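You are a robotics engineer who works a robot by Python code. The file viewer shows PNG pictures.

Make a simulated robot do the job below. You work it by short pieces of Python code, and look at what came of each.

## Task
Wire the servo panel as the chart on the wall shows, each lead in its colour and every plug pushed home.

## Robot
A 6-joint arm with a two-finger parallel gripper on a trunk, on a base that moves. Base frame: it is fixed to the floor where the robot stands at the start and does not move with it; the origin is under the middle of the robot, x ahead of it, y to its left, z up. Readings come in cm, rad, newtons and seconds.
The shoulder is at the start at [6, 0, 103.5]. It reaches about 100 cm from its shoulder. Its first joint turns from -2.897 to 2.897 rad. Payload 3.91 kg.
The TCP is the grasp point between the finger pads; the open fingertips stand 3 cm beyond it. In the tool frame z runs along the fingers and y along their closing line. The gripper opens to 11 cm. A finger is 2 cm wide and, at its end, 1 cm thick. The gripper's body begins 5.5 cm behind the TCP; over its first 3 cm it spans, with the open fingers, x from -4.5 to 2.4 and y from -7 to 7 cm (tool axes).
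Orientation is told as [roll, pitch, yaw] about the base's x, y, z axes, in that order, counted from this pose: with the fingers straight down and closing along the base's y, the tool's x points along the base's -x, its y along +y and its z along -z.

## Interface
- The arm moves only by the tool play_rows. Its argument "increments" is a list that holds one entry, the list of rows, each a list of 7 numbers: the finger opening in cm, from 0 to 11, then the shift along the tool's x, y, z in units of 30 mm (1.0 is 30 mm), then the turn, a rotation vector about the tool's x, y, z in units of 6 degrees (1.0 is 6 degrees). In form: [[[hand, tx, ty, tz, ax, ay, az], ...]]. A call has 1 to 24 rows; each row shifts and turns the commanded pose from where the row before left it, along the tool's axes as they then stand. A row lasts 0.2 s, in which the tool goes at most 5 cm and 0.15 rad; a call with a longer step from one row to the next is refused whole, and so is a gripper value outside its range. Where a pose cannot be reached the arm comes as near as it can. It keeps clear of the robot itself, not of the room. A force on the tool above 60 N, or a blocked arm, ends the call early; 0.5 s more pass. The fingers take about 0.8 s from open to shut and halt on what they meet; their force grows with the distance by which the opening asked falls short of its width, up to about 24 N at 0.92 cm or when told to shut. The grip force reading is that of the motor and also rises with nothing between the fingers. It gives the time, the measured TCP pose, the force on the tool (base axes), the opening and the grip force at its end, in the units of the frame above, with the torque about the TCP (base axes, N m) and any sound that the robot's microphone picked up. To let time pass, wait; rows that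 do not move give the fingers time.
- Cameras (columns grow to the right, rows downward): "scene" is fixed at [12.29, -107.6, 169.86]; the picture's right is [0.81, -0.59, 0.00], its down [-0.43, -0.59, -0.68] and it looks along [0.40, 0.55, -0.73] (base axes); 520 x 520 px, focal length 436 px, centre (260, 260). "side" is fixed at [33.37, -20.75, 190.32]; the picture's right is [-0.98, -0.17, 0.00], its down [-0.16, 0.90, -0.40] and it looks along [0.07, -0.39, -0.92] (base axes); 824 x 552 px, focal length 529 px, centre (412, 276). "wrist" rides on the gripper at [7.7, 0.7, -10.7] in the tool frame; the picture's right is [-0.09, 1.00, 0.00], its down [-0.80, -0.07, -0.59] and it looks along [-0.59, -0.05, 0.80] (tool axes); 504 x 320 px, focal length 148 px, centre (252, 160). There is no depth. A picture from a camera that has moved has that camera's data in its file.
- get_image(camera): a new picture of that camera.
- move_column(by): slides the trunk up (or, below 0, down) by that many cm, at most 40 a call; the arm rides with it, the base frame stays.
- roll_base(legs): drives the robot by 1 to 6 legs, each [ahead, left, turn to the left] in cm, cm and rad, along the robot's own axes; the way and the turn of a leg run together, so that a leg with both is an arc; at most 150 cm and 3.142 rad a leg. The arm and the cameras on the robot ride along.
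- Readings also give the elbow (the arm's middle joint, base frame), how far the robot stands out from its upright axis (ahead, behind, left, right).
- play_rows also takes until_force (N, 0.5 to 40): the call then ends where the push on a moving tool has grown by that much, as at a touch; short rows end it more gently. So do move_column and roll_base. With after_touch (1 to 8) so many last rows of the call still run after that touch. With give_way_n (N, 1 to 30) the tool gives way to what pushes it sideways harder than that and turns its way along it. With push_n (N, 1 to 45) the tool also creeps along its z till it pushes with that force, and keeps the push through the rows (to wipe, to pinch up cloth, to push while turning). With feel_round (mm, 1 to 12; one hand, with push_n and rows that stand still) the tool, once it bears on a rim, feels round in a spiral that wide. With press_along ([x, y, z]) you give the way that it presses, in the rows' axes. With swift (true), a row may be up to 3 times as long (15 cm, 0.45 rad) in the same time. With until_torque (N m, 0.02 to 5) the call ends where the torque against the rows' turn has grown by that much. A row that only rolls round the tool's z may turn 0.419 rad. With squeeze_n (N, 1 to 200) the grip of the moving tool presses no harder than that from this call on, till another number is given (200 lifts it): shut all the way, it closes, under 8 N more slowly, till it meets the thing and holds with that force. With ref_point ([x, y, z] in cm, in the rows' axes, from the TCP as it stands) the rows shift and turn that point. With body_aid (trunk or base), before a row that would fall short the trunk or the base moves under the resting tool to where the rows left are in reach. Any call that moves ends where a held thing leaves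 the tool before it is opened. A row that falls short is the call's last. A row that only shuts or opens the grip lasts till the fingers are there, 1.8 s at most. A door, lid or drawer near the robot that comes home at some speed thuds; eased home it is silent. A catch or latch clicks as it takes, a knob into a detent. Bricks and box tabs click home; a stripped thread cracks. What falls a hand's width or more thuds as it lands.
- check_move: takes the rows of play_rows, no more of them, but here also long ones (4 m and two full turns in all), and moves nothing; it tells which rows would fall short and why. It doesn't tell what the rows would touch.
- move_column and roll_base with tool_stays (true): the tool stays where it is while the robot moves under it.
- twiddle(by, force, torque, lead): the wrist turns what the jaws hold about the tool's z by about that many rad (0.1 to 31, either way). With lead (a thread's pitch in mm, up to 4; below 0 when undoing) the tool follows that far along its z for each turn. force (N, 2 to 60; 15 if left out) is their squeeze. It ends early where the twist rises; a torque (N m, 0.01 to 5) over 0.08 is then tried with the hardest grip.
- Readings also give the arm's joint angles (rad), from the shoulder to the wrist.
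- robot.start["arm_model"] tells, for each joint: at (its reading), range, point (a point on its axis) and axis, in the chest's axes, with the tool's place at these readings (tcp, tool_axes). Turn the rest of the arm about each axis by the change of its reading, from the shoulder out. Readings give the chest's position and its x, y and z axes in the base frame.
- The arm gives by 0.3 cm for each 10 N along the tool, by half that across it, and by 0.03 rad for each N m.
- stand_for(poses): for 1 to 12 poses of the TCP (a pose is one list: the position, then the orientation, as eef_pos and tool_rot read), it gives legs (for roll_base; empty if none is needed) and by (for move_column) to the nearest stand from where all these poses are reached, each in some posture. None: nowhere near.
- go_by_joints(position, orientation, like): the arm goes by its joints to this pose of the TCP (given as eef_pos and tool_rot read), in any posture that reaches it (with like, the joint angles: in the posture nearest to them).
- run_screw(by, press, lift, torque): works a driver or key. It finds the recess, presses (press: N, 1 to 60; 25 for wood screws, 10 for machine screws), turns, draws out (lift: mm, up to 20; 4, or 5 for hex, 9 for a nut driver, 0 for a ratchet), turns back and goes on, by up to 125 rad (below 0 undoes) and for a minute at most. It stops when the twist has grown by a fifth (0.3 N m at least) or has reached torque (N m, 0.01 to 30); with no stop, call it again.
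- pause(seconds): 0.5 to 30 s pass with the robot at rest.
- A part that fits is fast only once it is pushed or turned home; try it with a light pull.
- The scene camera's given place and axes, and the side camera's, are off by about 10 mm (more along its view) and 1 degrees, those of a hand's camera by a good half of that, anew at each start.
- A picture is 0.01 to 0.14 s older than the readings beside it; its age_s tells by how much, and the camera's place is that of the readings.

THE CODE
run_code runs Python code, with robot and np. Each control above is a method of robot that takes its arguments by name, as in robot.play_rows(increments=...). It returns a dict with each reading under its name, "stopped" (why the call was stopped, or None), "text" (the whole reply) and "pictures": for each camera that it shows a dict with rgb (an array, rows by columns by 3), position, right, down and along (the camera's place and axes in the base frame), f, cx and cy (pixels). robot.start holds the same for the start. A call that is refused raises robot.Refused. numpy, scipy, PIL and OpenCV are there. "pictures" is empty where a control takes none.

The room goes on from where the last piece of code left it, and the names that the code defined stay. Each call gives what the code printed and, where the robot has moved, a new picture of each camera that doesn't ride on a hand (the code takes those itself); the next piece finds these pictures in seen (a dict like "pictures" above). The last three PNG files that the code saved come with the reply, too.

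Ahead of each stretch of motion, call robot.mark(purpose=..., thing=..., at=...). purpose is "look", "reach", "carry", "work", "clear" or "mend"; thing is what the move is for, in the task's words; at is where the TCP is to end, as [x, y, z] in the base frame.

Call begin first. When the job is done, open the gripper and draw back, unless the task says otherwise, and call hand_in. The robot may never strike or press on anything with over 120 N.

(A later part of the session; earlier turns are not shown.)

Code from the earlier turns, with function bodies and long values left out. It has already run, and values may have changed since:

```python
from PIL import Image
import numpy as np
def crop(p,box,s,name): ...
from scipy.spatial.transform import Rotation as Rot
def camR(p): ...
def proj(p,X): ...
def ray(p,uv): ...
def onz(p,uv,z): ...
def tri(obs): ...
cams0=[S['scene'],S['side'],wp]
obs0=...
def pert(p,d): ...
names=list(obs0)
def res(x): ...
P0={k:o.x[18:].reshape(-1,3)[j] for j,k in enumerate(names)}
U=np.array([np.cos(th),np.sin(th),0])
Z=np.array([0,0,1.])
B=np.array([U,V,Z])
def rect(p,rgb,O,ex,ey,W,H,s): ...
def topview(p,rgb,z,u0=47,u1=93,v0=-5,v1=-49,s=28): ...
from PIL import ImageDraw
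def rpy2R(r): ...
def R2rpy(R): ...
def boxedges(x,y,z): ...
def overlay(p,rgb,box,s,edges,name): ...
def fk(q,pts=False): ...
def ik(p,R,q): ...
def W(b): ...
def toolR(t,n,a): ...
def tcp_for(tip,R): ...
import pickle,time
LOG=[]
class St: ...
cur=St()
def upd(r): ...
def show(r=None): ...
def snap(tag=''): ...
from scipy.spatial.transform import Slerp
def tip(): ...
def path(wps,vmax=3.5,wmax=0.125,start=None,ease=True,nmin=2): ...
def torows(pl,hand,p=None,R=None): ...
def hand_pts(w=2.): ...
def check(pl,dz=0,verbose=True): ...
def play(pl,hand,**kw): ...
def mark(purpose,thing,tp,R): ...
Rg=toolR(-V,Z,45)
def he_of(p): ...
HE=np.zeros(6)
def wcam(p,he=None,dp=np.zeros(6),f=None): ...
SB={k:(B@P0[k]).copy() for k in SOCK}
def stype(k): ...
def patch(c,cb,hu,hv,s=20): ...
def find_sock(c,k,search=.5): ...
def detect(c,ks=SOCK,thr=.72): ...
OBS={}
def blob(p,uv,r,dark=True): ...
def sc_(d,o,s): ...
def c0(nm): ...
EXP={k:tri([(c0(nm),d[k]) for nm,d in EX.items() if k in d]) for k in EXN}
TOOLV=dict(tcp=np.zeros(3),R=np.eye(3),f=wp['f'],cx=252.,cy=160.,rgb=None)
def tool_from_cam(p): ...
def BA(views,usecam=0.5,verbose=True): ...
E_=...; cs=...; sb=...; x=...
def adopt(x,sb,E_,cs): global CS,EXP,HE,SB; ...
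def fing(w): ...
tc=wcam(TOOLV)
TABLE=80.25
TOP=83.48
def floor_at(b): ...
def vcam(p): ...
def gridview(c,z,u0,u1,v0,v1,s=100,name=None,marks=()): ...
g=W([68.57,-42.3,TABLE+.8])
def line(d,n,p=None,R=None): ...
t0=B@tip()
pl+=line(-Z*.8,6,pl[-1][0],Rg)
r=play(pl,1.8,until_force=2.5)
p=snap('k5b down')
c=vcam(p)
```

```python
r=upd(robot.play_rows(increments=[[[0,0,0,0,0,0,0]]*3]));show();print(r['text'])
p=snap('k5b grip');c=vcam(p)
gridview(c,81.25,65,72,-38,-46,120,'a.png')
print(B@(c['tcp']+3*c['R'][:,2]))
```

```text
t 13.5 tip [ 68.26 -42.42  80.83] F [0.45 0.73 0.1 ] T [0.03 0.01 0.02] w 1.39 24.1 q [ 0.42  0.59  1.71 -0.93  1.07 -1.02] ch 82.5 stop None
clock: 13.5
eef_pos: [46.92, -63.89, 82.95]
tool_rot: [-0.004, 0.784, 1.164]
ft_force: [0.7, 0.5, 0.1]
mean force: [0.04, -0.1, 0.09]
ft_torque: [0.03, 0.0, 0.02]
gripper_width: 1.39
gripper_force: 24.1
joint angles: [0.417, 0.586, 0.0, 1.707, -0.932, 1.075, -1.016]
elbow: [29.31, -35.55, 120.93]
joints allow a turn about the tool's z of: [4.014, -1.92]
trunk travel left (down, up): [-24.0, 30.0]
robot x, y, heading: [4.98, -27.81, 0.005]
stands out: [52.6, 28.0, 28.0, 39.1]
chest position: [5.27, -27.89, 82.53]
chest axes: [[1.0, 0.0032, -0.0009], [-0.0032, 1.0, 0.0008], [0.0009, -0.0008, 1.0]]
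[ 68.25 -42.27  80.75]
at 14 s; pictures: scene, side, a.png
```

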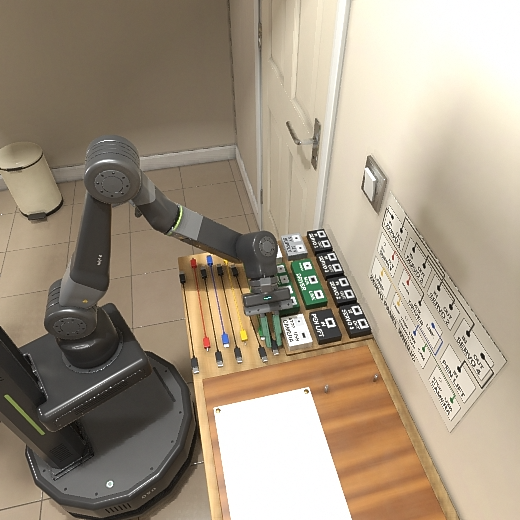

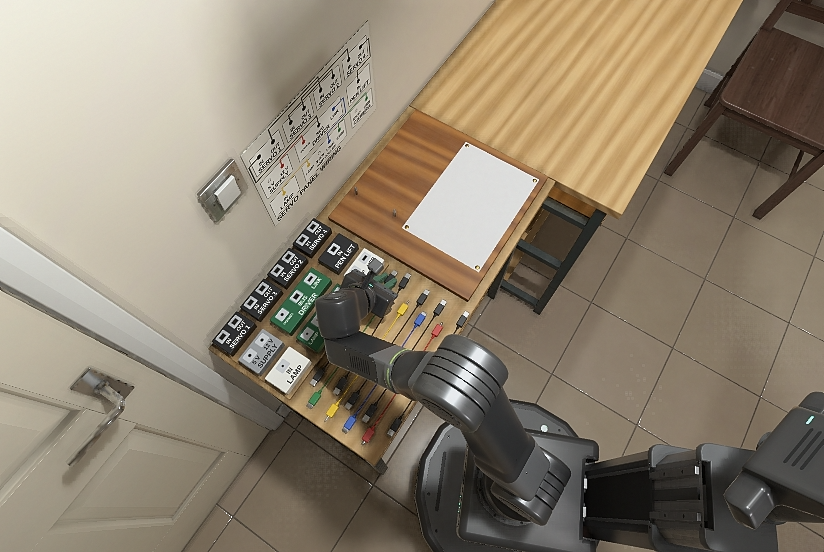

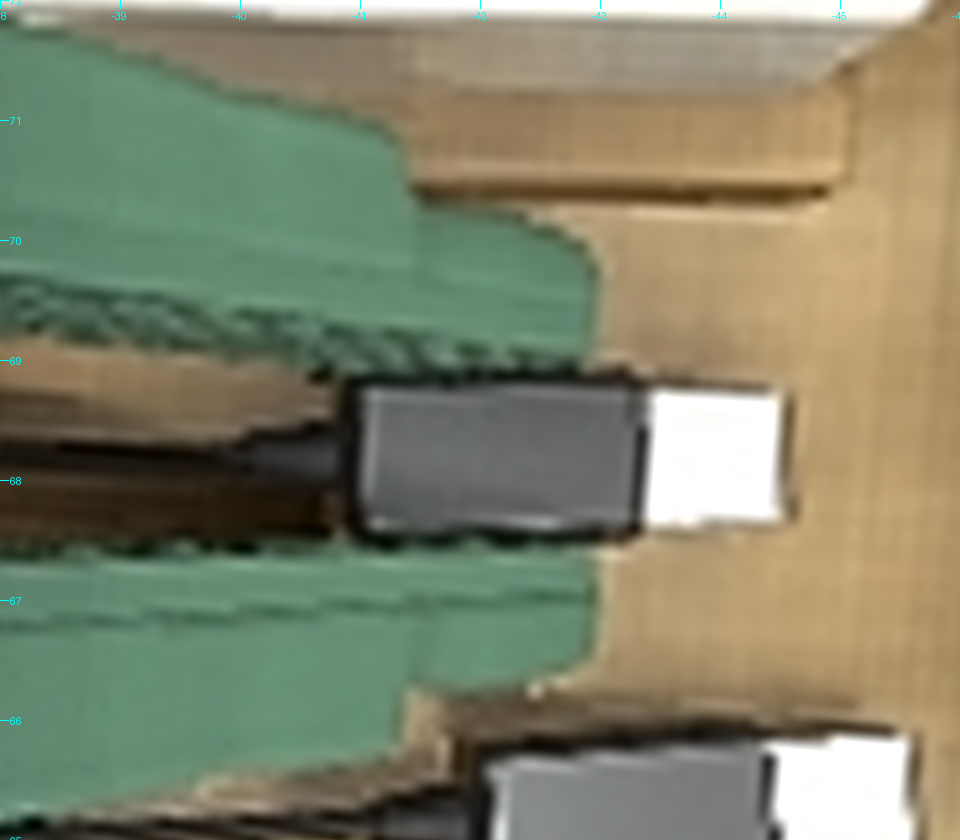

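```python
grip1=LOG[-1]
Ri=toolR(-Z,-U,45)
t0=tip()
wps=[(t0+W([-.2,0.8,3.0]),cur.R),(W([73,-33,97]),Ri)]
pl=path(wps);check(pl)
mark('carry','first black lead to SERVO 2 OUT',W([90,-33.4,84.6]),Ri)
r=play(pl,0);show()
p=snap('carry1')
def fixed(nm):
    q=robot.get_image(camera=nm)['pictures'][nm];c=dict(CS[nm]);c['rgb']=q['rgb'];return c
def look(bs=(170,150,390,385),bd=(190,190,490,480)):
    global sc,sd
    sc=fixed('scene');sd=fixed('side');crop(sc,bs,5,'a.png');crop(sd,bd,4,'b.png')
look();crop(p,(100,0,404,220),4,'c.png')
```

```text
{'n': 20.0, 'wall': 17.2, 'floor': 1.8, 'lim': 0.81, 'j6': (0.63, 1.2), 'dq': 0.09, 'err': 0.0} qend [ 0.56  0.16  1.58  0.18  0.63 -0.25]
t 18.5 tip [ 73.11 -32.82  96.76] F [-0.66  0.26  0.2 ] T [0.03 0.01 0.  ] w 1.39 24.2 q [ 0.55  0.16  1.58  0.17  0.62 -0.24] ch 82.5 stop None
at 19 s; pictures: scene, side, a.png, b.png, c.png
```

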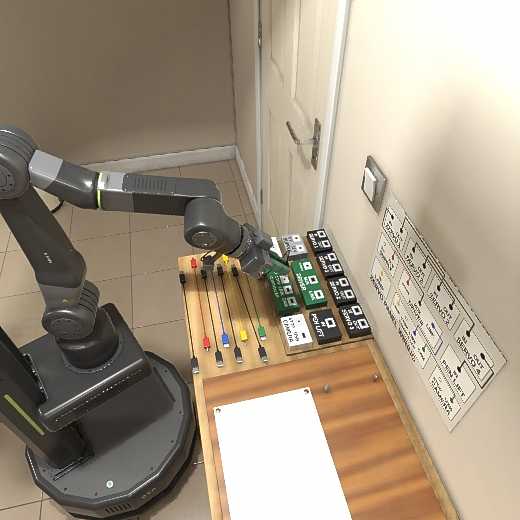

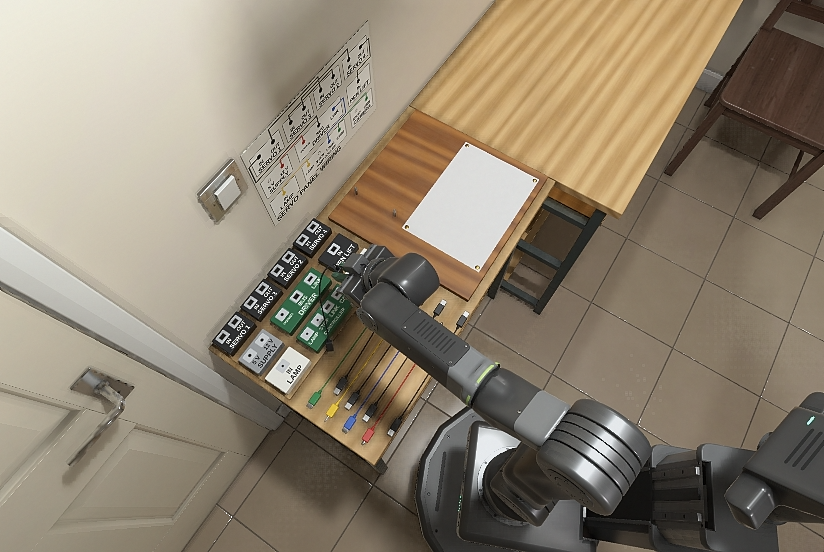

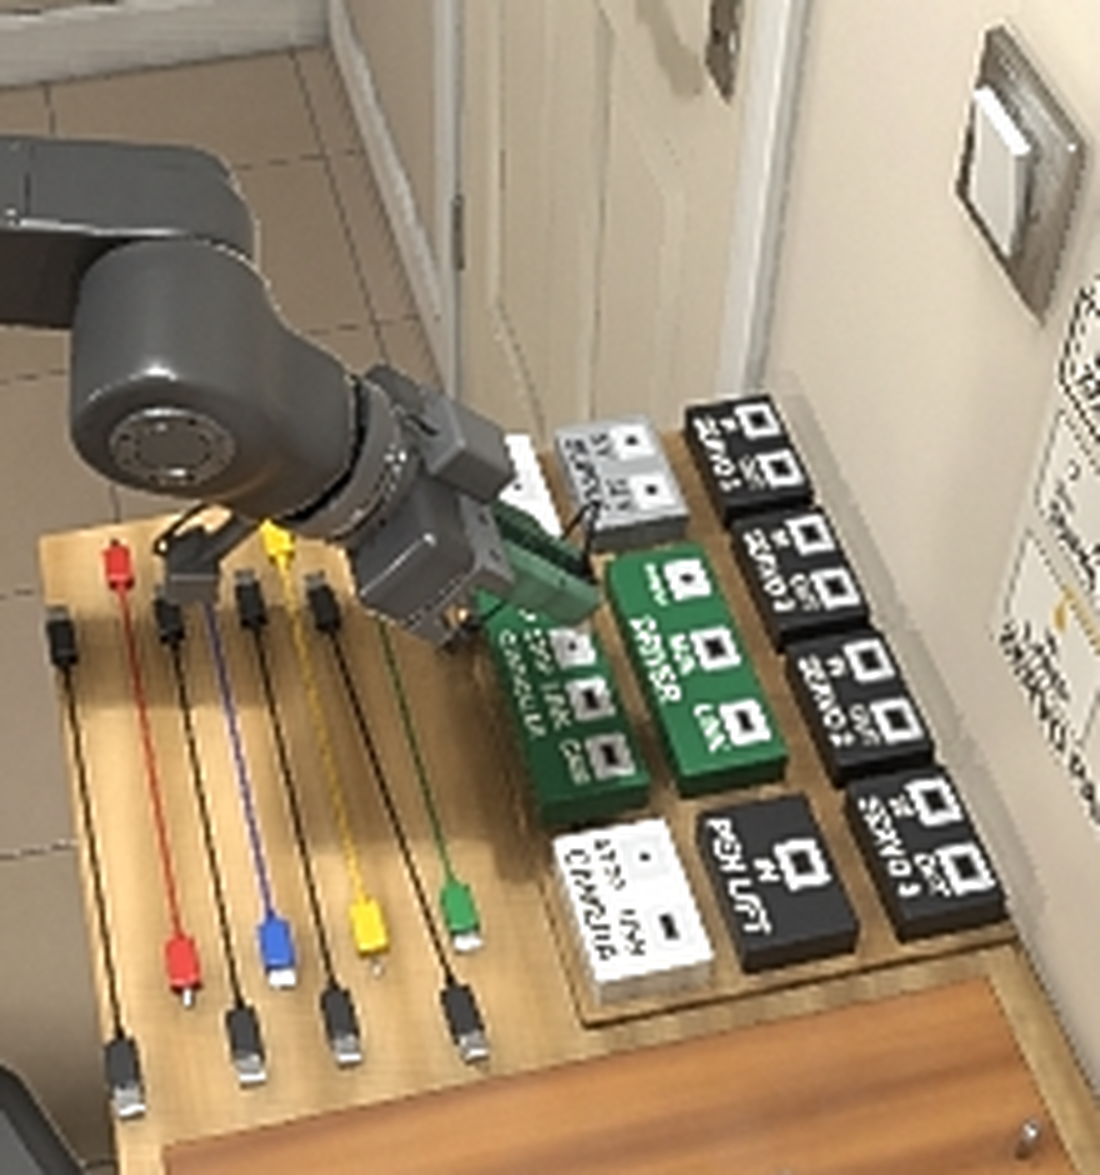

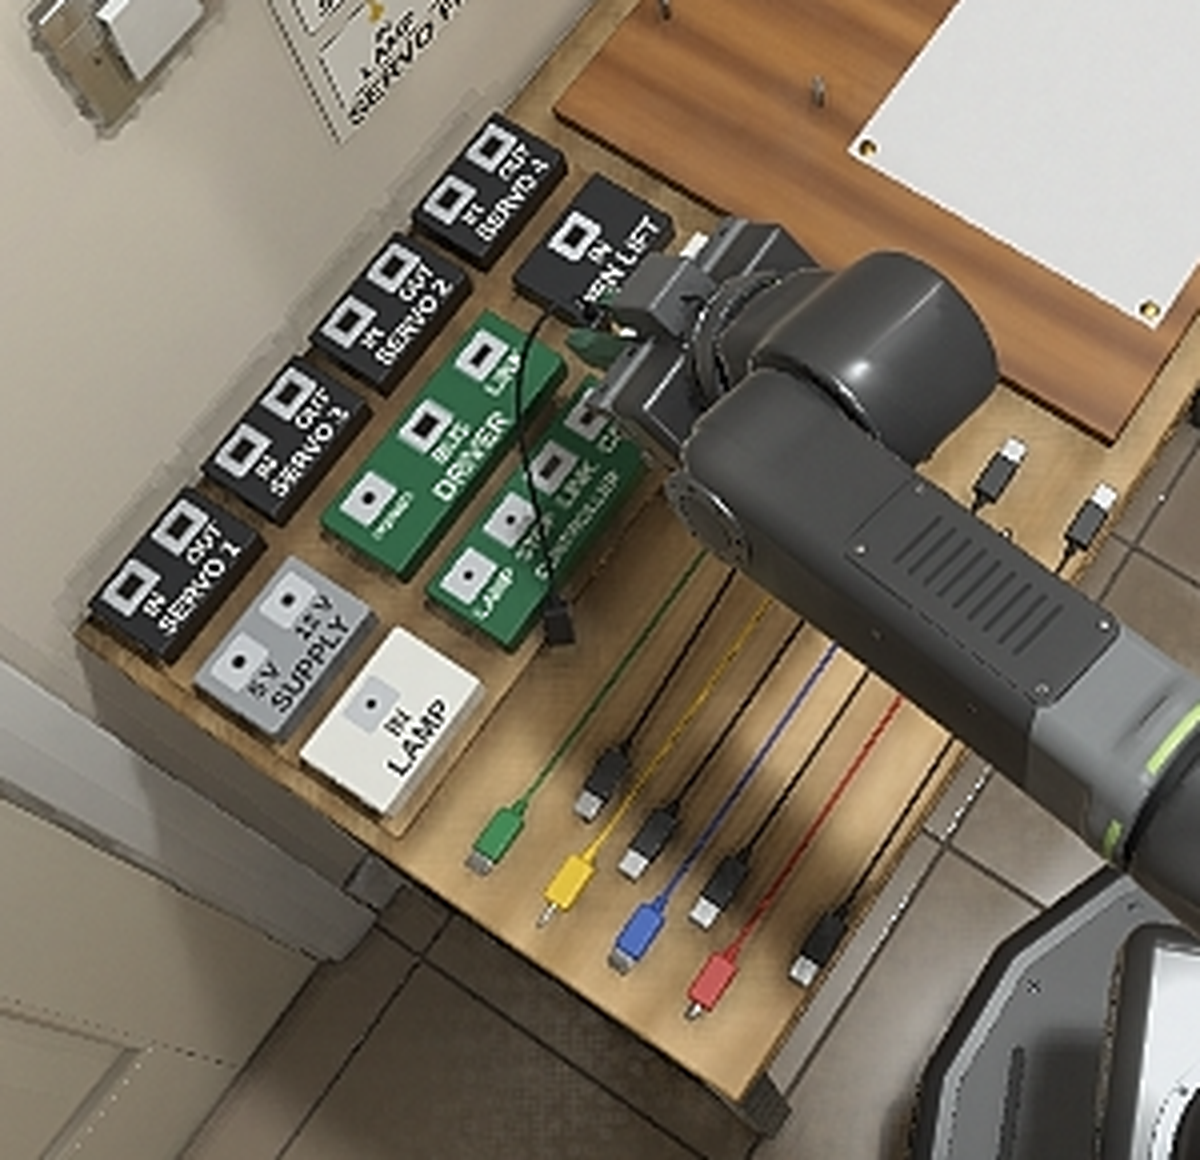

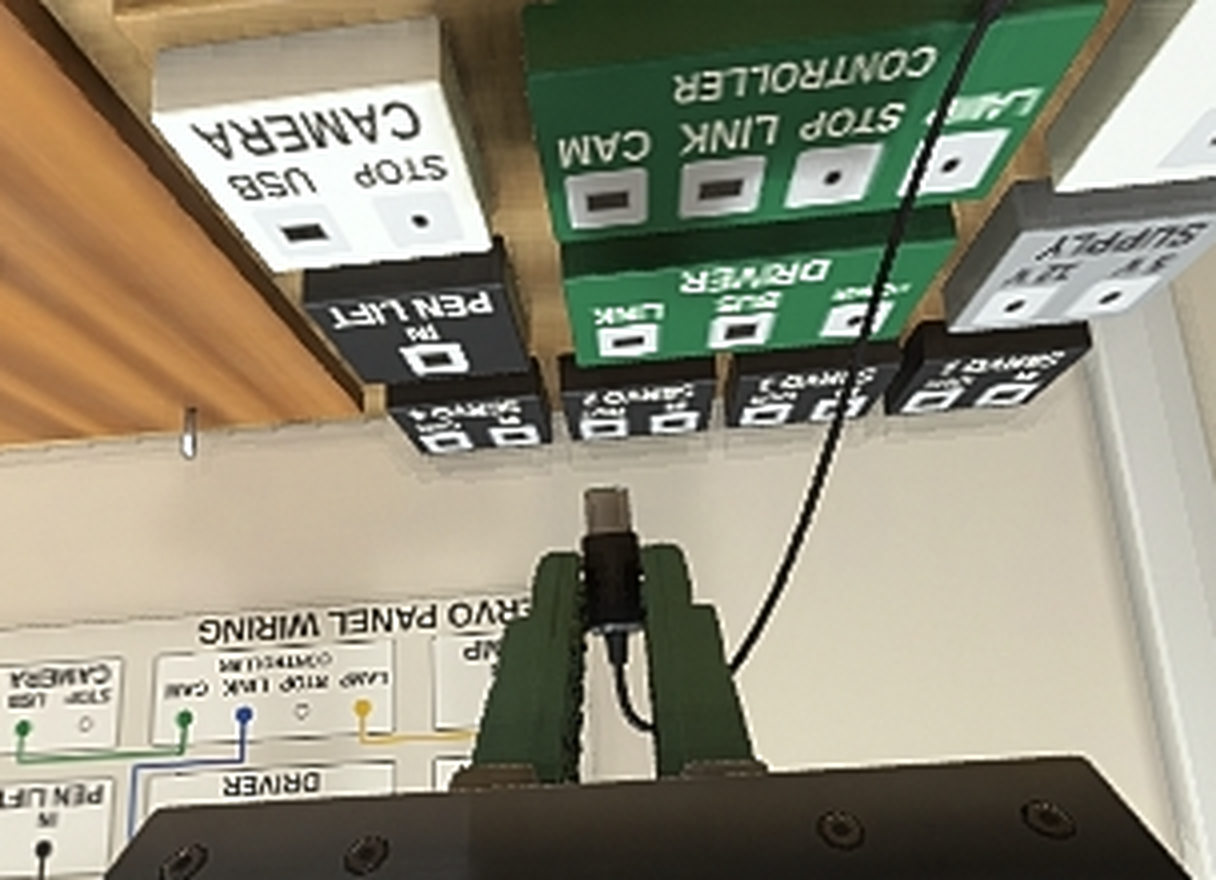

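```python
crop(p,(252,0,452,200),6,'a.png');crop(sd,(305,255,365,365),10,'b.png')
c=vcam(p);d=detect(c);print({k:(round(float(v[1]),2),(v[2]-SB[k])[:2].round(2).tolist()) for k,v in d.items()})
j=len(LOG)-1;OBS[j]={k:v[0] for k,v in d.items() if k not in('drv_pow','s3_in','ctl_lamp')}
for jj in (4,5):
    d=detect(vcam(LOG[jj]));OBS[jj]={k:v[0] for k,v in d.items()};print(jj,{k:(round(float(v[1]),2),(v[2]-SB[k])[:2].round(2).tolist()) for k,v in d.items()})
VIEWS=[0,1,2,3,4,5,j]
adopt(*BA(VIEWS))
crop(sc,(260,235,310,290),18,'c.png')
```

```text
{'lamp_in': (0.94, [-0.06, -0.01]), 'sup_5': (0.97, [-0.02, -0.02]), 'sup_12': (0.97, [-0.03, -0.04]), 's1_in': (0.92, [0.01, -0.03]), 's1_out': (0.92, [-0.0, -0.03]), 's3_in': (0.72, [-0.01, 0.09]), 's3_out': (0.93, [0.03, -0.05]), 's2_in': (0.94, [0.03, -0.03]), 's2_out': (0.92, [-0.02, -0.0]), 's4_in': (0.94, [-0.02, -0.05]), 's4_out': (0.9, [0.06, -0.1]), 'drv_bus': (0.97, [-0.04, -0.05]), 'drv_link': (0.97, [-0.03, -0.03]), 'ctl_stop': (0.78, [-0.06, -0.04]), 'ctl_link': (0.89, [-0.06, -0.08]), 'ctl_cam': (0.95, [-0.05, -0.03]), 'pen_in': (0.97, [-0.03, -0.06]), 'cam_stop': (0.92, [-0.05, -0.06]), 'cam_usb': (0.97, [-0.05, -0.06])}
4 {'s2_in': (0.97, [-0.07, -0.04]), 's2_out': (0.97, [-0.07, -0.04]), 's4_in': (0.97, [-0.07, -0.05]), 's4_out': (0.97, [-0.07, -0.05]), 'pen_in': (0.98, [-0.07, -0.03]), 'cam_stop': (0.9, [-0.07, -0.03]), 'cam_usb': (0.96, [-0.08, -0.03])}
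5 {'s4_out': (0.96, [-0.09, -0.08]), 'pen_in': (0.97, [-0.08, -0.07]), 'cam_stop': (0.87, [-0.09, -0.06]), 'cam_usb': (0.96, [-0.1, -0.07])}
cost 27.1 393 HE [-0.08 -0.14  0.49] [ 0.09  0.41 -0.06] sd [0.05 0.04 0.08] [0.05 0.07 0.08] L [75.28 82.48 89.98 83.46 -0.  ] -0.03115844339818518 screw [ 2.07 -6.28  2.66  4.84]
[[-0.01 -0.02 -0.01 -0.01  0.01 -0.04]
 [ 0.01 -0.   -0.02  0.01 -0.02  0.04]
 [ 0.02 -0.    0.02 -0.01 -0.01  0.01]
 [-0.15  0.02  0.01 -0.    0.   -0.06]
 [ 0.01 -0.    0.    0.02 -0.    0.02]
 [ 0.05  0.01 -0.01  0.    0.01  0.02]
 [ 0.02 -0.   -0.    0.01  0.02 -0.  ]]
at 19 s; pictures: a.png, b.png, c.png
```

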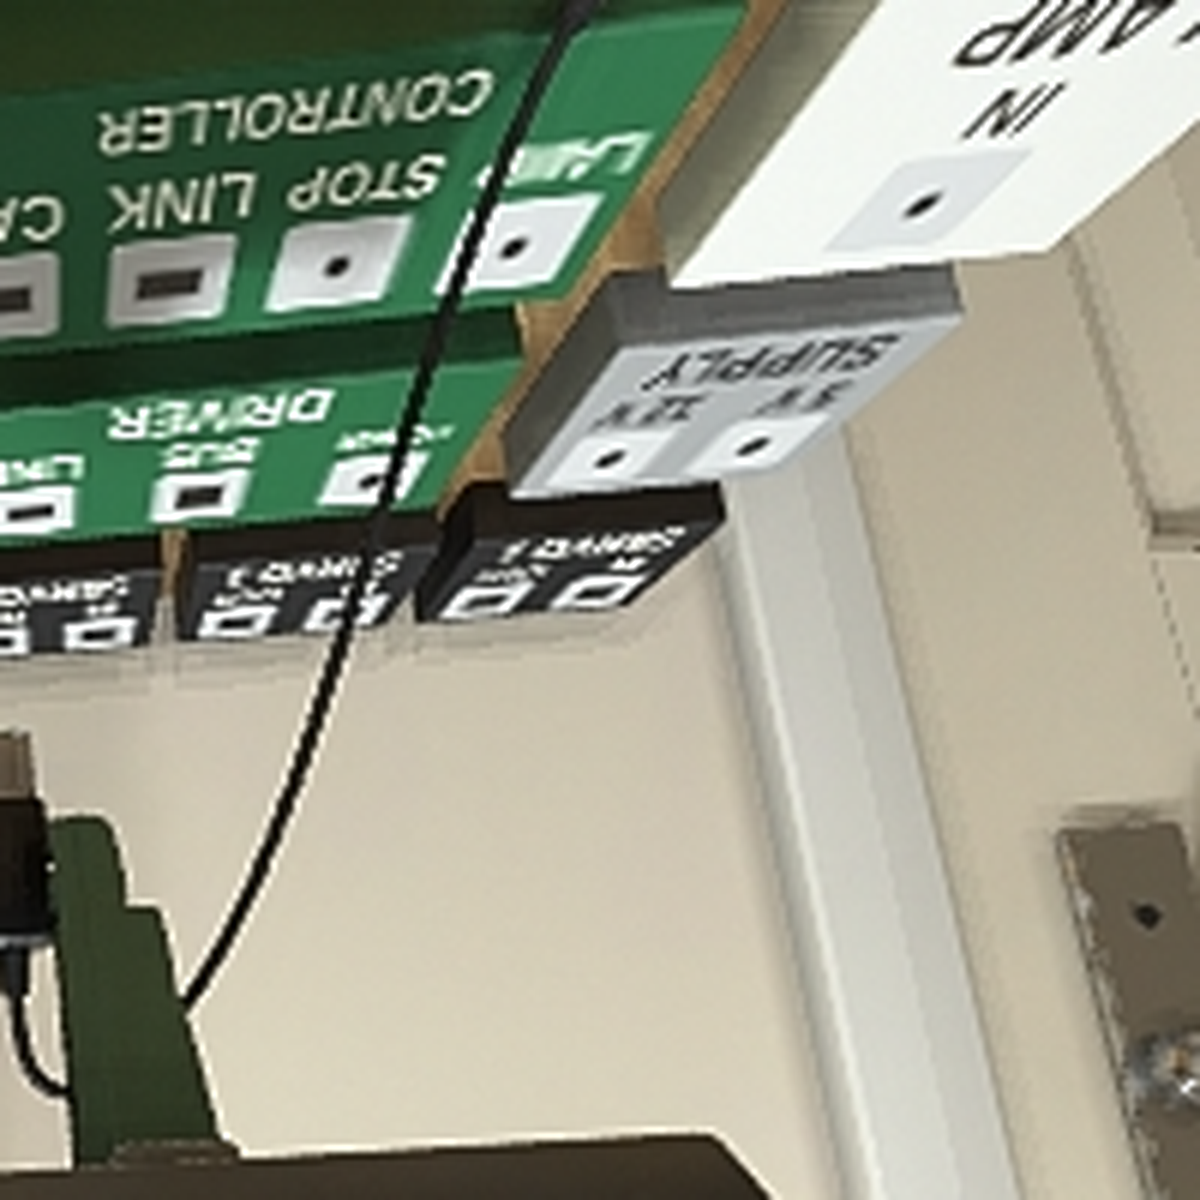

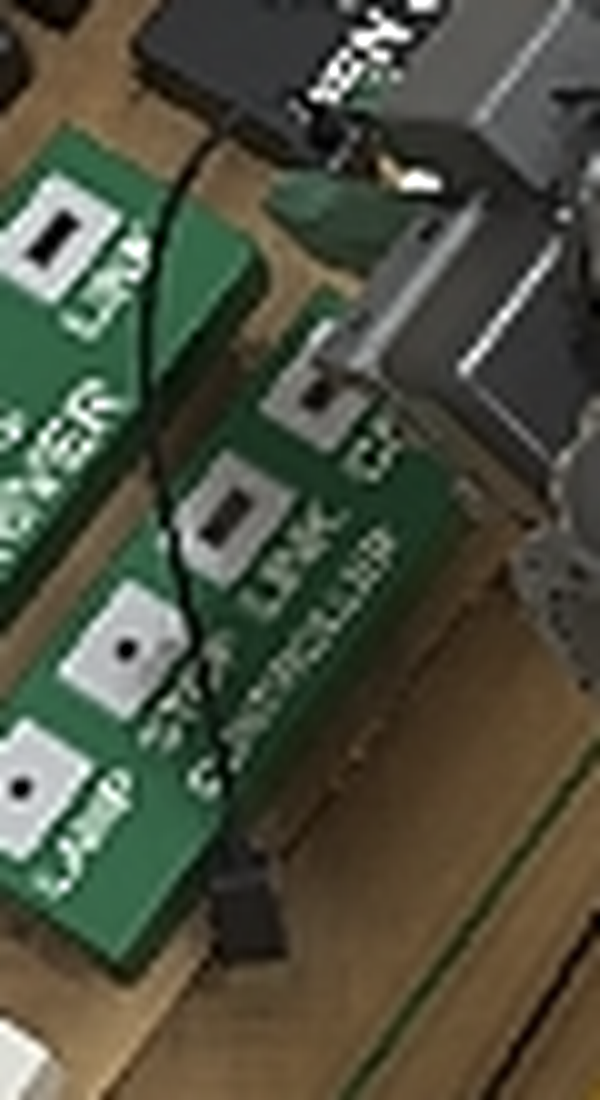

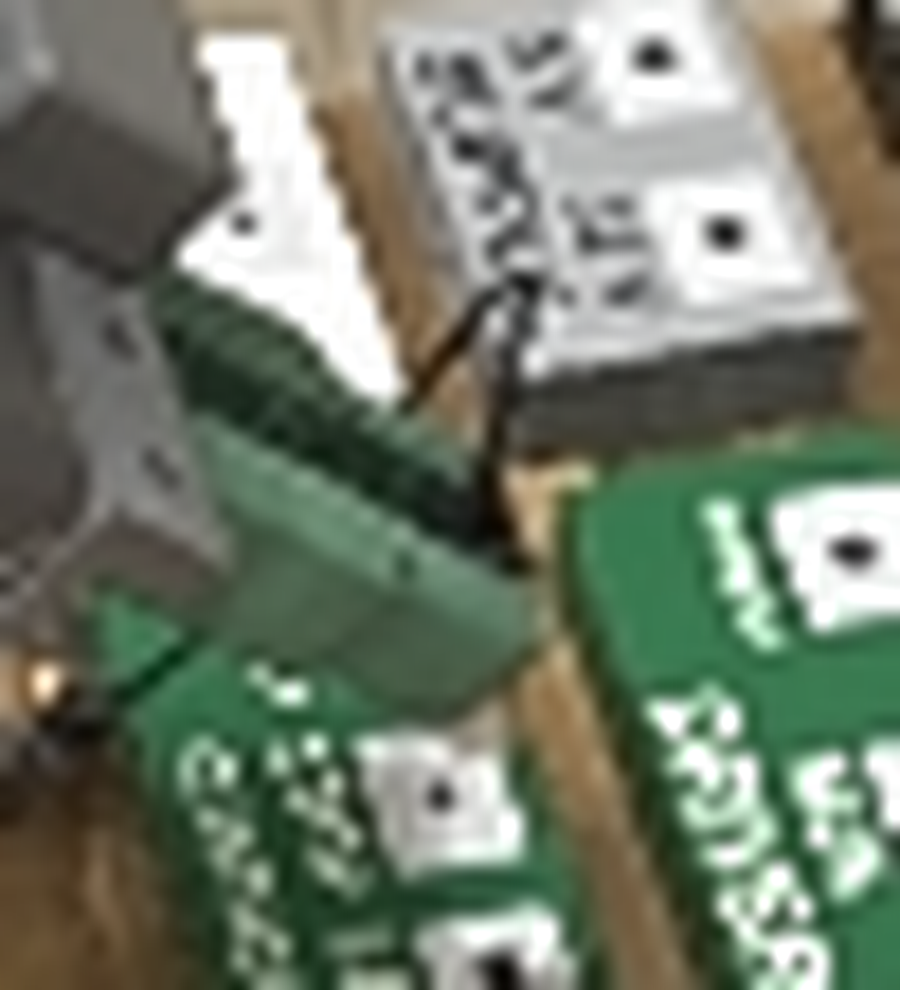

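```python
def rotb(axis,deg): return Rot.from_rotvec(np.array(axis,float)*np.radians(deg)).as_matrix()
pl=path([(W([77,-33.2,101]),rotb(U,-6)@Ri),(W([85,-33.4,101]),rotb(U,-10)@Ri)],vmax=2.2);check(pl)
r=play(pl,0);show()
p=snap('carry2');look((210,170,380,365),(200,200,400,410));crop(p,(150,0,454,220),4,'c.png')
```

```text
{'n': 8.0, 'wall': 10.3, 'floor': 20.5, 'lim': 1.1, 'j6': (0.63, 0.71), 'dq': 0.06, 'err': 0.0} qend [ 0.47  0.4   1.24 -0.12  0.71 -0.07]
t 21.3 tip [ 85.19 -33.44 101.01] F [0.59 0.14 0.  ] T [ 0.01  0.02 -0.01] w 1.39 24.0 q [ 0.47  0.39  1.24 -0.12  0.72 -0.07] ch 82.5 stop None
at 21 s; pictures: scene, side, a.png, b.png, c.png
```

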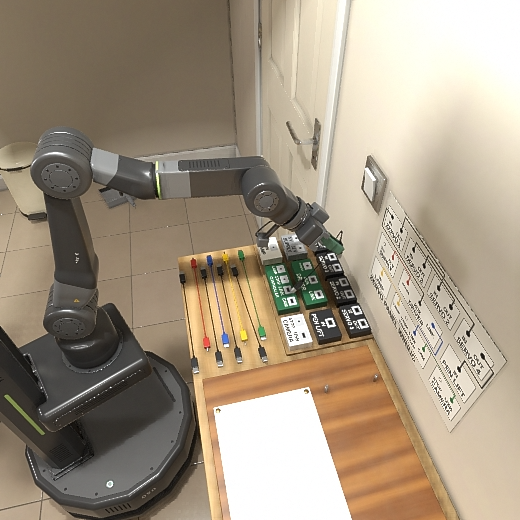

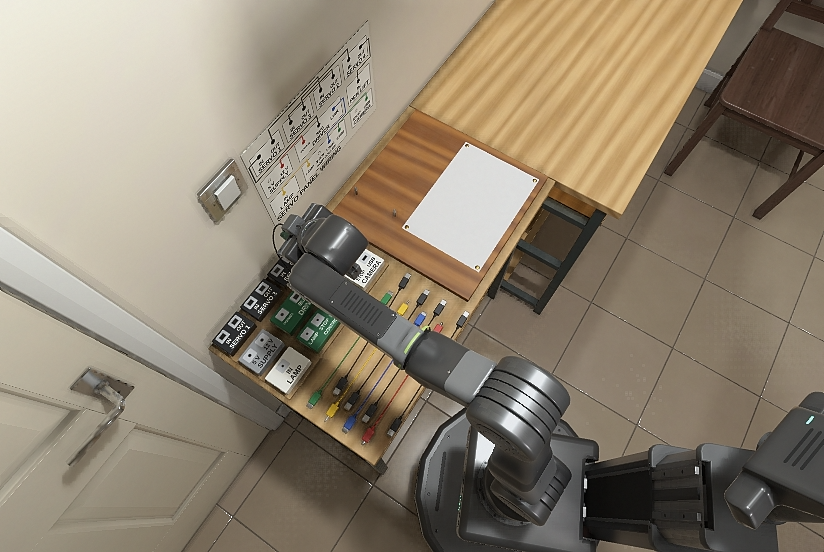

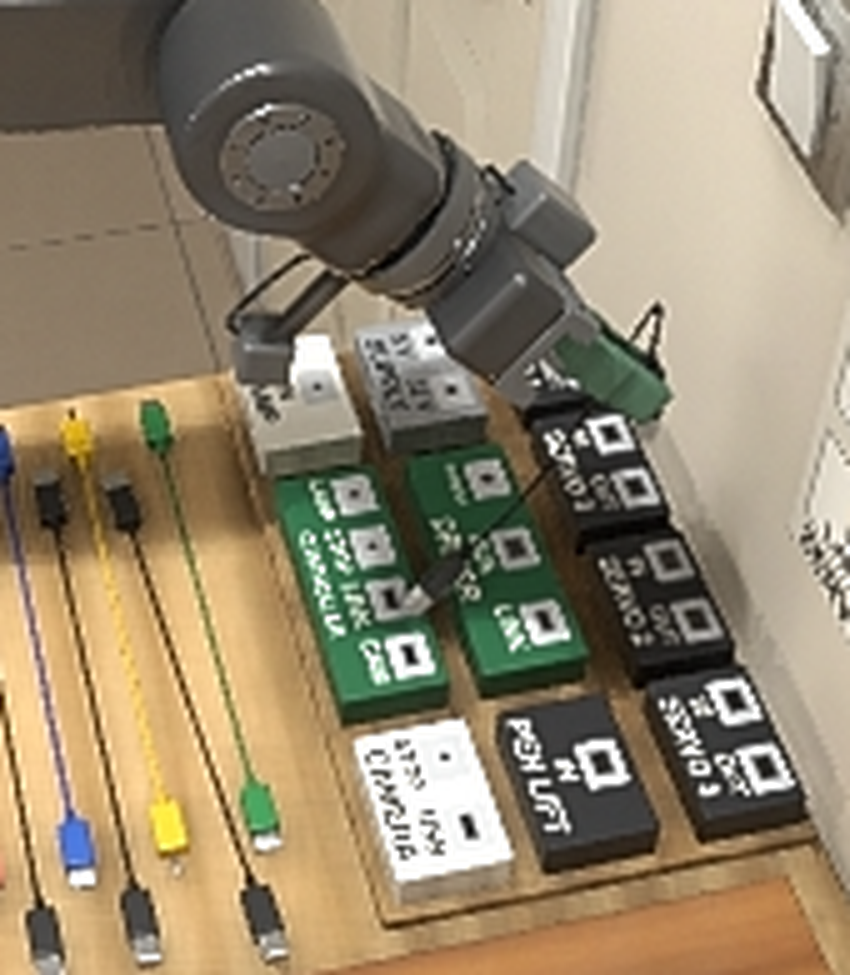

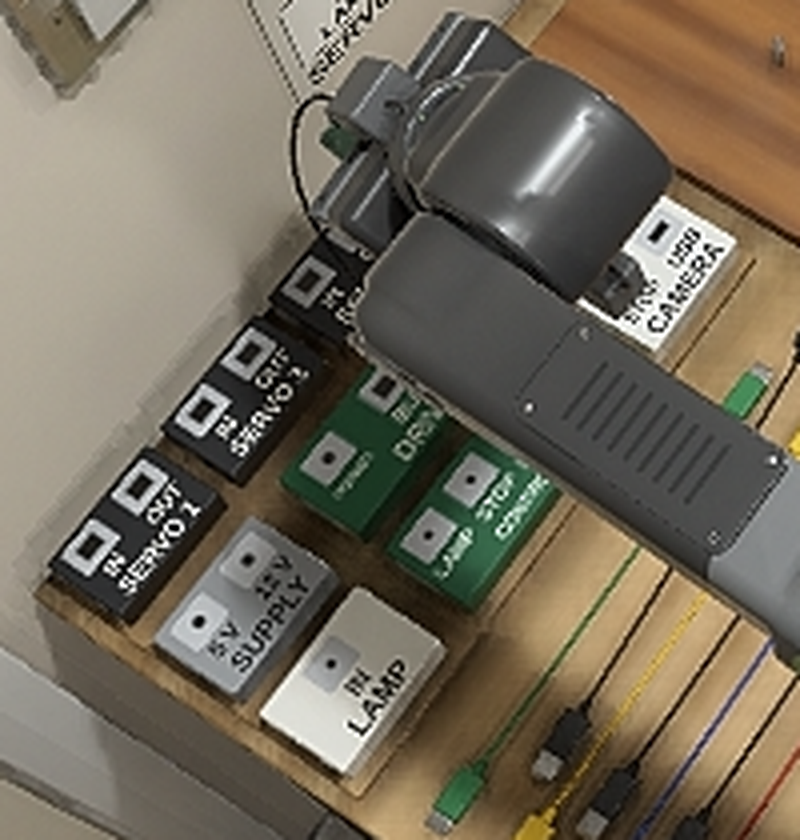

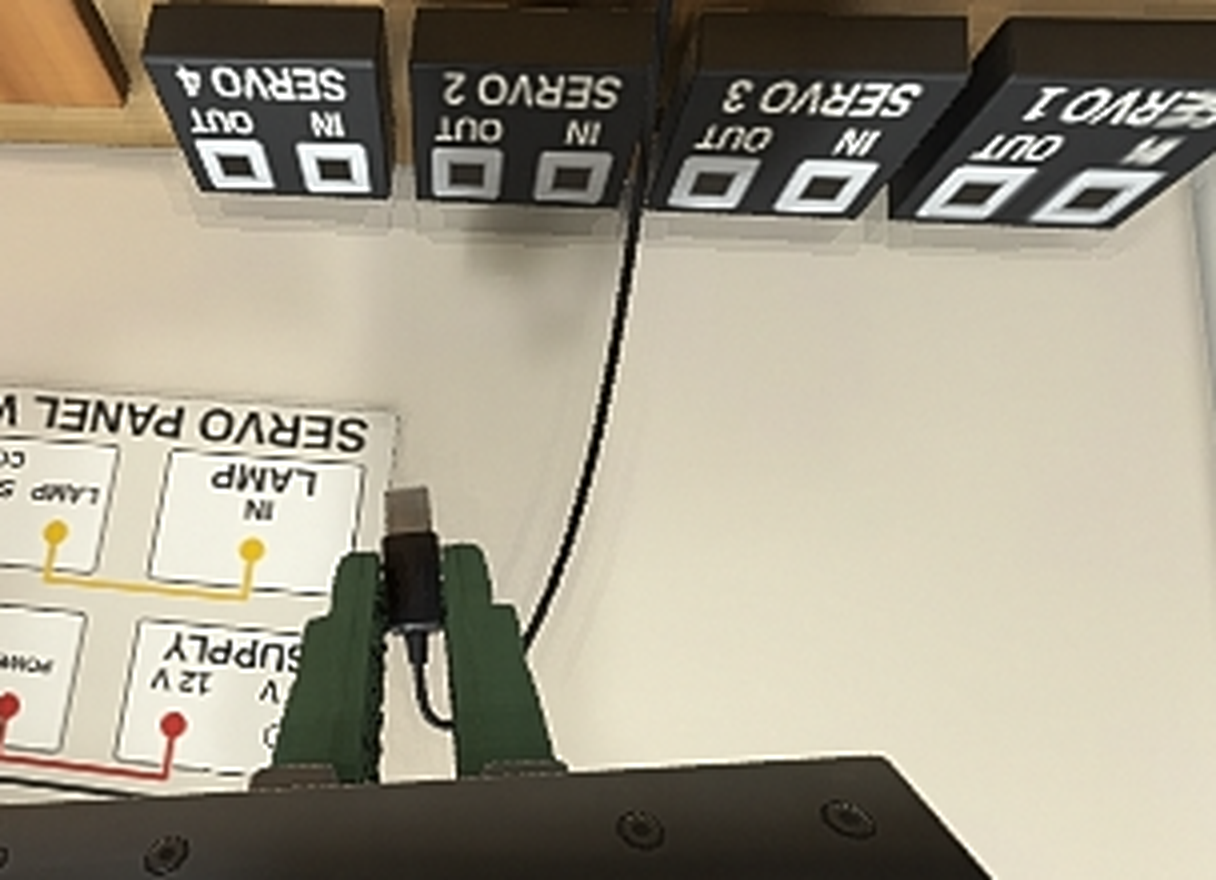

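```python
import os; print(os.cpu_count())
from scipy.optimize import minimize
c=vcam(p);d=detect(c);j=len(LOG)-1;OBS[j]={k:v[0] for k,v in d.items()};VIEWS.append(j);adopt(*BA(VIEWS,verbose=False))
Image.fromarray(topview(CS['side'],cams0[1]['rgb'],TOP,68,94,-6,-47,32)).save('a.png')
MODS=[(86.15,91.3,v-4,v+4) for v in(-13,-22.2,-31.4,-40.55)]+[(78.4,84.0,v0,v1) for v0,v1 in((-17,-9),(-34.2,-19.3),(-44.55,-36.55))]+[(71.15,76.8,v0,v1) for v0,v1 in((-17,-9),(-34.2,-19.3),(-44.55,-36.55))]
BX=[(a,b,c_,d_,78,TOP) for a,b,c_,d_ in MODS]+[(70.5,92.5,-45.1,-8.4,78,80.7),(48.6,93,-100,-7.4,76,80.1),(92.5,100,-100,20,60,150),(50,90,-90,-46,78,81.6)]
BX=np.array(BX);BC=(BX[:,0::2]+BX[:,1::2])/2;BH=(BX[:,1::2]-BX[:,0::2])/2
def sdf(X,C,H):
    d=X[:,None]-C[None];q=np.abs(d)-H[None];qp=np.maximum(q,0);o=np.sqrt((qp**2).sum(-1));s=o+np.minimum(q.max(-1),0)
    k=s.argmin(1);i=np.arange(len(X));q=q[i,k];qp=qp[i,k];o=o[i,k];n=np.where(o[:,None]>1e-9,qp/np.maximum(o,1e-9)[:,None],np.eye(3)[q.argmax(1)])*np.sign(d[i,k]);return s[i,k],n
def skew(v):
    K=np.zeros(v.shape[:-1]+(3,3));K[...,0,1]=-v[...,2];K[...,0,2]=v[...,1];K[...,1,0]=v[...,2];K[...,1,2]=-v[...,0];K[...,2,0]=-v[...,1];K[...,2,1]=v[...,0];return K
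class Rod:
    # bench frame; local z = along the lead, local y = plug's wide axis
    def __init__(s,EI=8.,mc=.4,GJ=.8,mu=.6,N=16,L=22.4,nose=(1.2,1.17,.8),body=(2.5,1.4,1.05)):
        s.N=N;s.l=L/N;s.EI=EI;s.mc=mc;s.mu=mu;k=EI/s.l;s.K=np.tile([k,k,k*GJ],(N+1,1));s.K[0]*=2;s.K[-1]*=2
        r=.15;bl,bw,bt=body;nl,nw,nt=nose
        s.pp=np.array([(x,y,z) for x in(-bt/2+r,bt/2-r) for y in(-bw/2+r,bw/2-r) for z in np.linspace(.75+r,.75+bl-r,5)]+[(x,y,z) for x in(-nt/2+r,nt/2-r) for y in(-nw/2+r,nw/2-r) for z in(.75+bl+nl/2,.75+bl+nl-r)])
        s.com=np.array([0,0,.75+bl/2+.2]);s.tipz=.75+bl+nl;s.th=np.zeros((N+1,3));s.Xp=None;s.Nn=None;s.pin=None;s.hand=None;s.extra=np.zeros((0,6))
    def fk(s,th):
        a=np.linalg.norm(th,axis=1)+1e-9;Kk=skew(th/a[:,None]);K2=Kk@Kk;Rj=np.eye(3)+np.sin(a)[:,None,None]*Kk+(1-np.cos(a))[:,None,None]*K2
        Jr=np.eye(3)-((1-np.cos(a))/a)[:,None,None]*Kk+(1-np.sin(a)/a)[:,None,None]*K2
        Rs=np.empty_like(Rj);R=s.R0
        for i in range(s.N+1): R=R@Rj[i];Rs[i]=R
        P=s.p0+np.r_[np.zeros((1,3)),np.cumsum(Rs[:-1,:,2]*s.l,0)]
        X=np.r_[(P[:-1]+P[1:])/2,P[1:],P[-1]+s.pp@Rs[-1].T,[P[-1]+Rs[-1]@s.com,P[-1]+Rs[-1][:,2]*s.tipz]]
        return P,Rs,Jr,X
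    def eg(s,x):
        th=x.reshape(-1,3);P,Rs,Jr,X=s.fk(th);N=s.N;own=np.r_[np.arange(N),np.arange(N),np.full(len(s.pp)+2,N)]
        G=np.zeros_like(X);E=.5*(s.K*th*th).sum()+.5*s.visc*((th-s.th)**2).sum()
        E+=s.mc/N*(X[:N,2]-85).sum()+X[-2,2]-85;G[:N,2]=s.mc/N;G[-2,2]=1
        kc=25.;C=np.r_[BC,s.extra[:,:3]];H=np.r_[BH,s.extra[:,3:]]
        d,n=sdf(X[:-2],C,H);pen=np.maximum(.15-d,0);E+=.5*kc*(pen**2).sum();G[:-2]-=kc*pen[:,None]*n;s._N=kc*pen;s._n=n
        if s.hand is not None:
            hp,hR,hC,hH=s.hand;d,n=sdf((X[2:-2]-hp)@hR,hC,hH);pen=np.maximum(.25-d,0);E+=.5*kc*(pen**2).sum();G[2:-2]-=kc*pen[:,None]*(n@hR.T)
        if s.Xp is not None:
            dx=X[:-2]-s.Xp;dx-=(dx*s.nn).sum(1)[:,None]*s.nn;m=np.sqrt((dx**2).sum(1)+.01**2);E+=s.mu*(s.Nn*m).sum();G[:-2]+=s.mu*(s.Nn/m)[:,None]*dx
        if s.pin is not None: dx=X[-1]-s.pin;E+=5*(dx@dx);G[-1]+=10*dx
        F=np.zeros((N+1,3));M=np.zeros((N+1,3));np.add.at(F,own,G);np.add.at(M,own,np.cross(X,G))
        F=np.cumsum(F[::-1],0)[::-1];M=np.cumsum(M[::-1],0)[::-1];T=M-np.cross(P,F)
        g=np.einsum('nij,ni->nj',Rs@Jr,T)+s.K*th+s.visc*(th-s.th)
        return E,g.ravel()
    def step(s,p0,R0,visc=.3,it=120):
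        s.p0=p0;s.R0=R0;s.visc=visc
        o=minimize(s.eg,s.th.ravel(),jac=True,method='L-BFGS-B',options=dict(maxiter=it,maxcor=30));s.eg(o.x);s.th=o.x.reshape(-1,3)
        s.P,s.Rs,_,s.X=s.fk(s.th);s.Xp=s.X[:-2].copy();s.Nn=s._N.copy() if s.Nn is None else .5*s._N+.5*s.Nn;s.nn=s._n.copy()
    def state(s):
        R=s.Rs[-1];t=R[:,2];return 'nose %s t %s wide %s el %.0f top %.1f'%(s.X[-1].round(1),t.round(2),R[:,1].round(2),np.degrees(np.arcsin(-t[2])),s.P[:,2].max())
HC=np.array([(0,1.45,-1.5),(0,-1.45,-1.5),(0,0,-8.5),(-3.3,0,-9),(0,0,-16),(8.6,.7,-11.8)]);HH=np.array([(1,.75,4.5),(1,.75,4.5),(2.3,6.3,2.4),(1.2,2.5,2.2),(3.5,3.5,5),(1.5,1.8,1.5)])
def clamp(rod,tipb,Rb,a=45,back=2.2,hand=True):
    a=np.radians(a);t=Rb@np.array([np.cos(a),0,np.sin(a)]);y=Rb[:,1]
    rod.hand=(tipb-3*Rb[:,2],Rb,HC,HH) if hand else None
    return tipb-back*t,np.array([np.cross(y,-t),y,-t]).T
def follow(rod,poses,a=45,ds=.8,dr=.08):
    for (p0,R0_),(p1,R1) in zip(poses[:-1],poses[1:]):
        n=int(max(np.linalg.norm(p1-p0)/ds,np.linalg.norm(Rot.from_matrix(R0_.T@R1).as_rotvec())/dr,1));sl=Slerp([0,1],Rot.from_matrix([R0_,R1]))
        for i in range(1,n+1): rod.step(*clamp(rod,p0+(p1-p0)*i/n,sl(i/n).as_matrix(),a))
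def bp(p): return (B@(p['tcp']+3*p['R'][:,2]),B@p['R'])
def drawrod(rod,c,box,s):
    im=Image.fromarray(c['rgb']).crop(box);im=im.resize((int(im.width*s),int(im.height*s)),Image.LANCZOS);d=ImageDraw.Draw(im)
    X=np.r_[rod.P,[rod.X[-1]]]@B;ok=(X-c['position'])@c['along']>1;d.line([tuple(t) for t in (proj(c,X[ok])-box[:2])*s],fill='magenta',width=1);return np.array(im)
sc2,sd2=sc,sd
t1=time.time();RODS={}
import copy
g0=bp(LOG[6]);cA=bp(LOG[7]);cB=bp(LOG[8]);print([q['tag'] for q in LOG])
for EI in (6,14):
    rod=Rod(EI=EI);rod.step(*clamp(rod,*g0))
    follow(rod,[g0,(g0[0]+[-.2,.8,3],g0[1]),cA]);print(EI,rod.state());ra=copy.deepcopy(rod)
    follow(rod,[cA,(np.array([77,-33.2,101]),B@rotb(U,-6)@Ri),cB]);print(EI,rod.state(),time.time()-t1);RODS[EI]=(ra,rod)
Image.fromarray(np.vstack([np.hstack([drawrod(RODS[e][0],vcam(LOG[7]),(220,0,380,200),3),drawrod(RODS[e][1],vcam(LOG[8]),(220,0,380,200),3),drawrod(RODS[e][1],sc2,(270,215,350,315),6)]) for e in RODS])).save('b.png')
```

```text
2
['start', 'stand', 'above', 'pre', 'k5b near', 'k5b down', 'k5b grip', 'carry1', 'carry2']
6 nose [ 68.6 -18.6  80.4] t [-0.18  0.62 -0.77] wide [ 0.92 -0.17 -0.35] el 50 top 100.3
6 nose [ 84.7 -27.8  80.7] t [-0.04  0.02 -1.  ] wide [-0.49 -0.87  0.01] el 87 top 104.2 2.2267181873321533
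14 nose [ 67.2 -23.2  80.2] t [-0.15  0.22 -0.97] wide [ 0.86 -0.45 -0.23] el 75 top 100.9
14 nose [ 85.5 -26.4  82.2] t [-0.    0.01 -1.  ] wide [-0.09 -1.   -0.01] el 90 top 104.6 4.417170524597168
at 21 s; pictures: a.png, b.png
```

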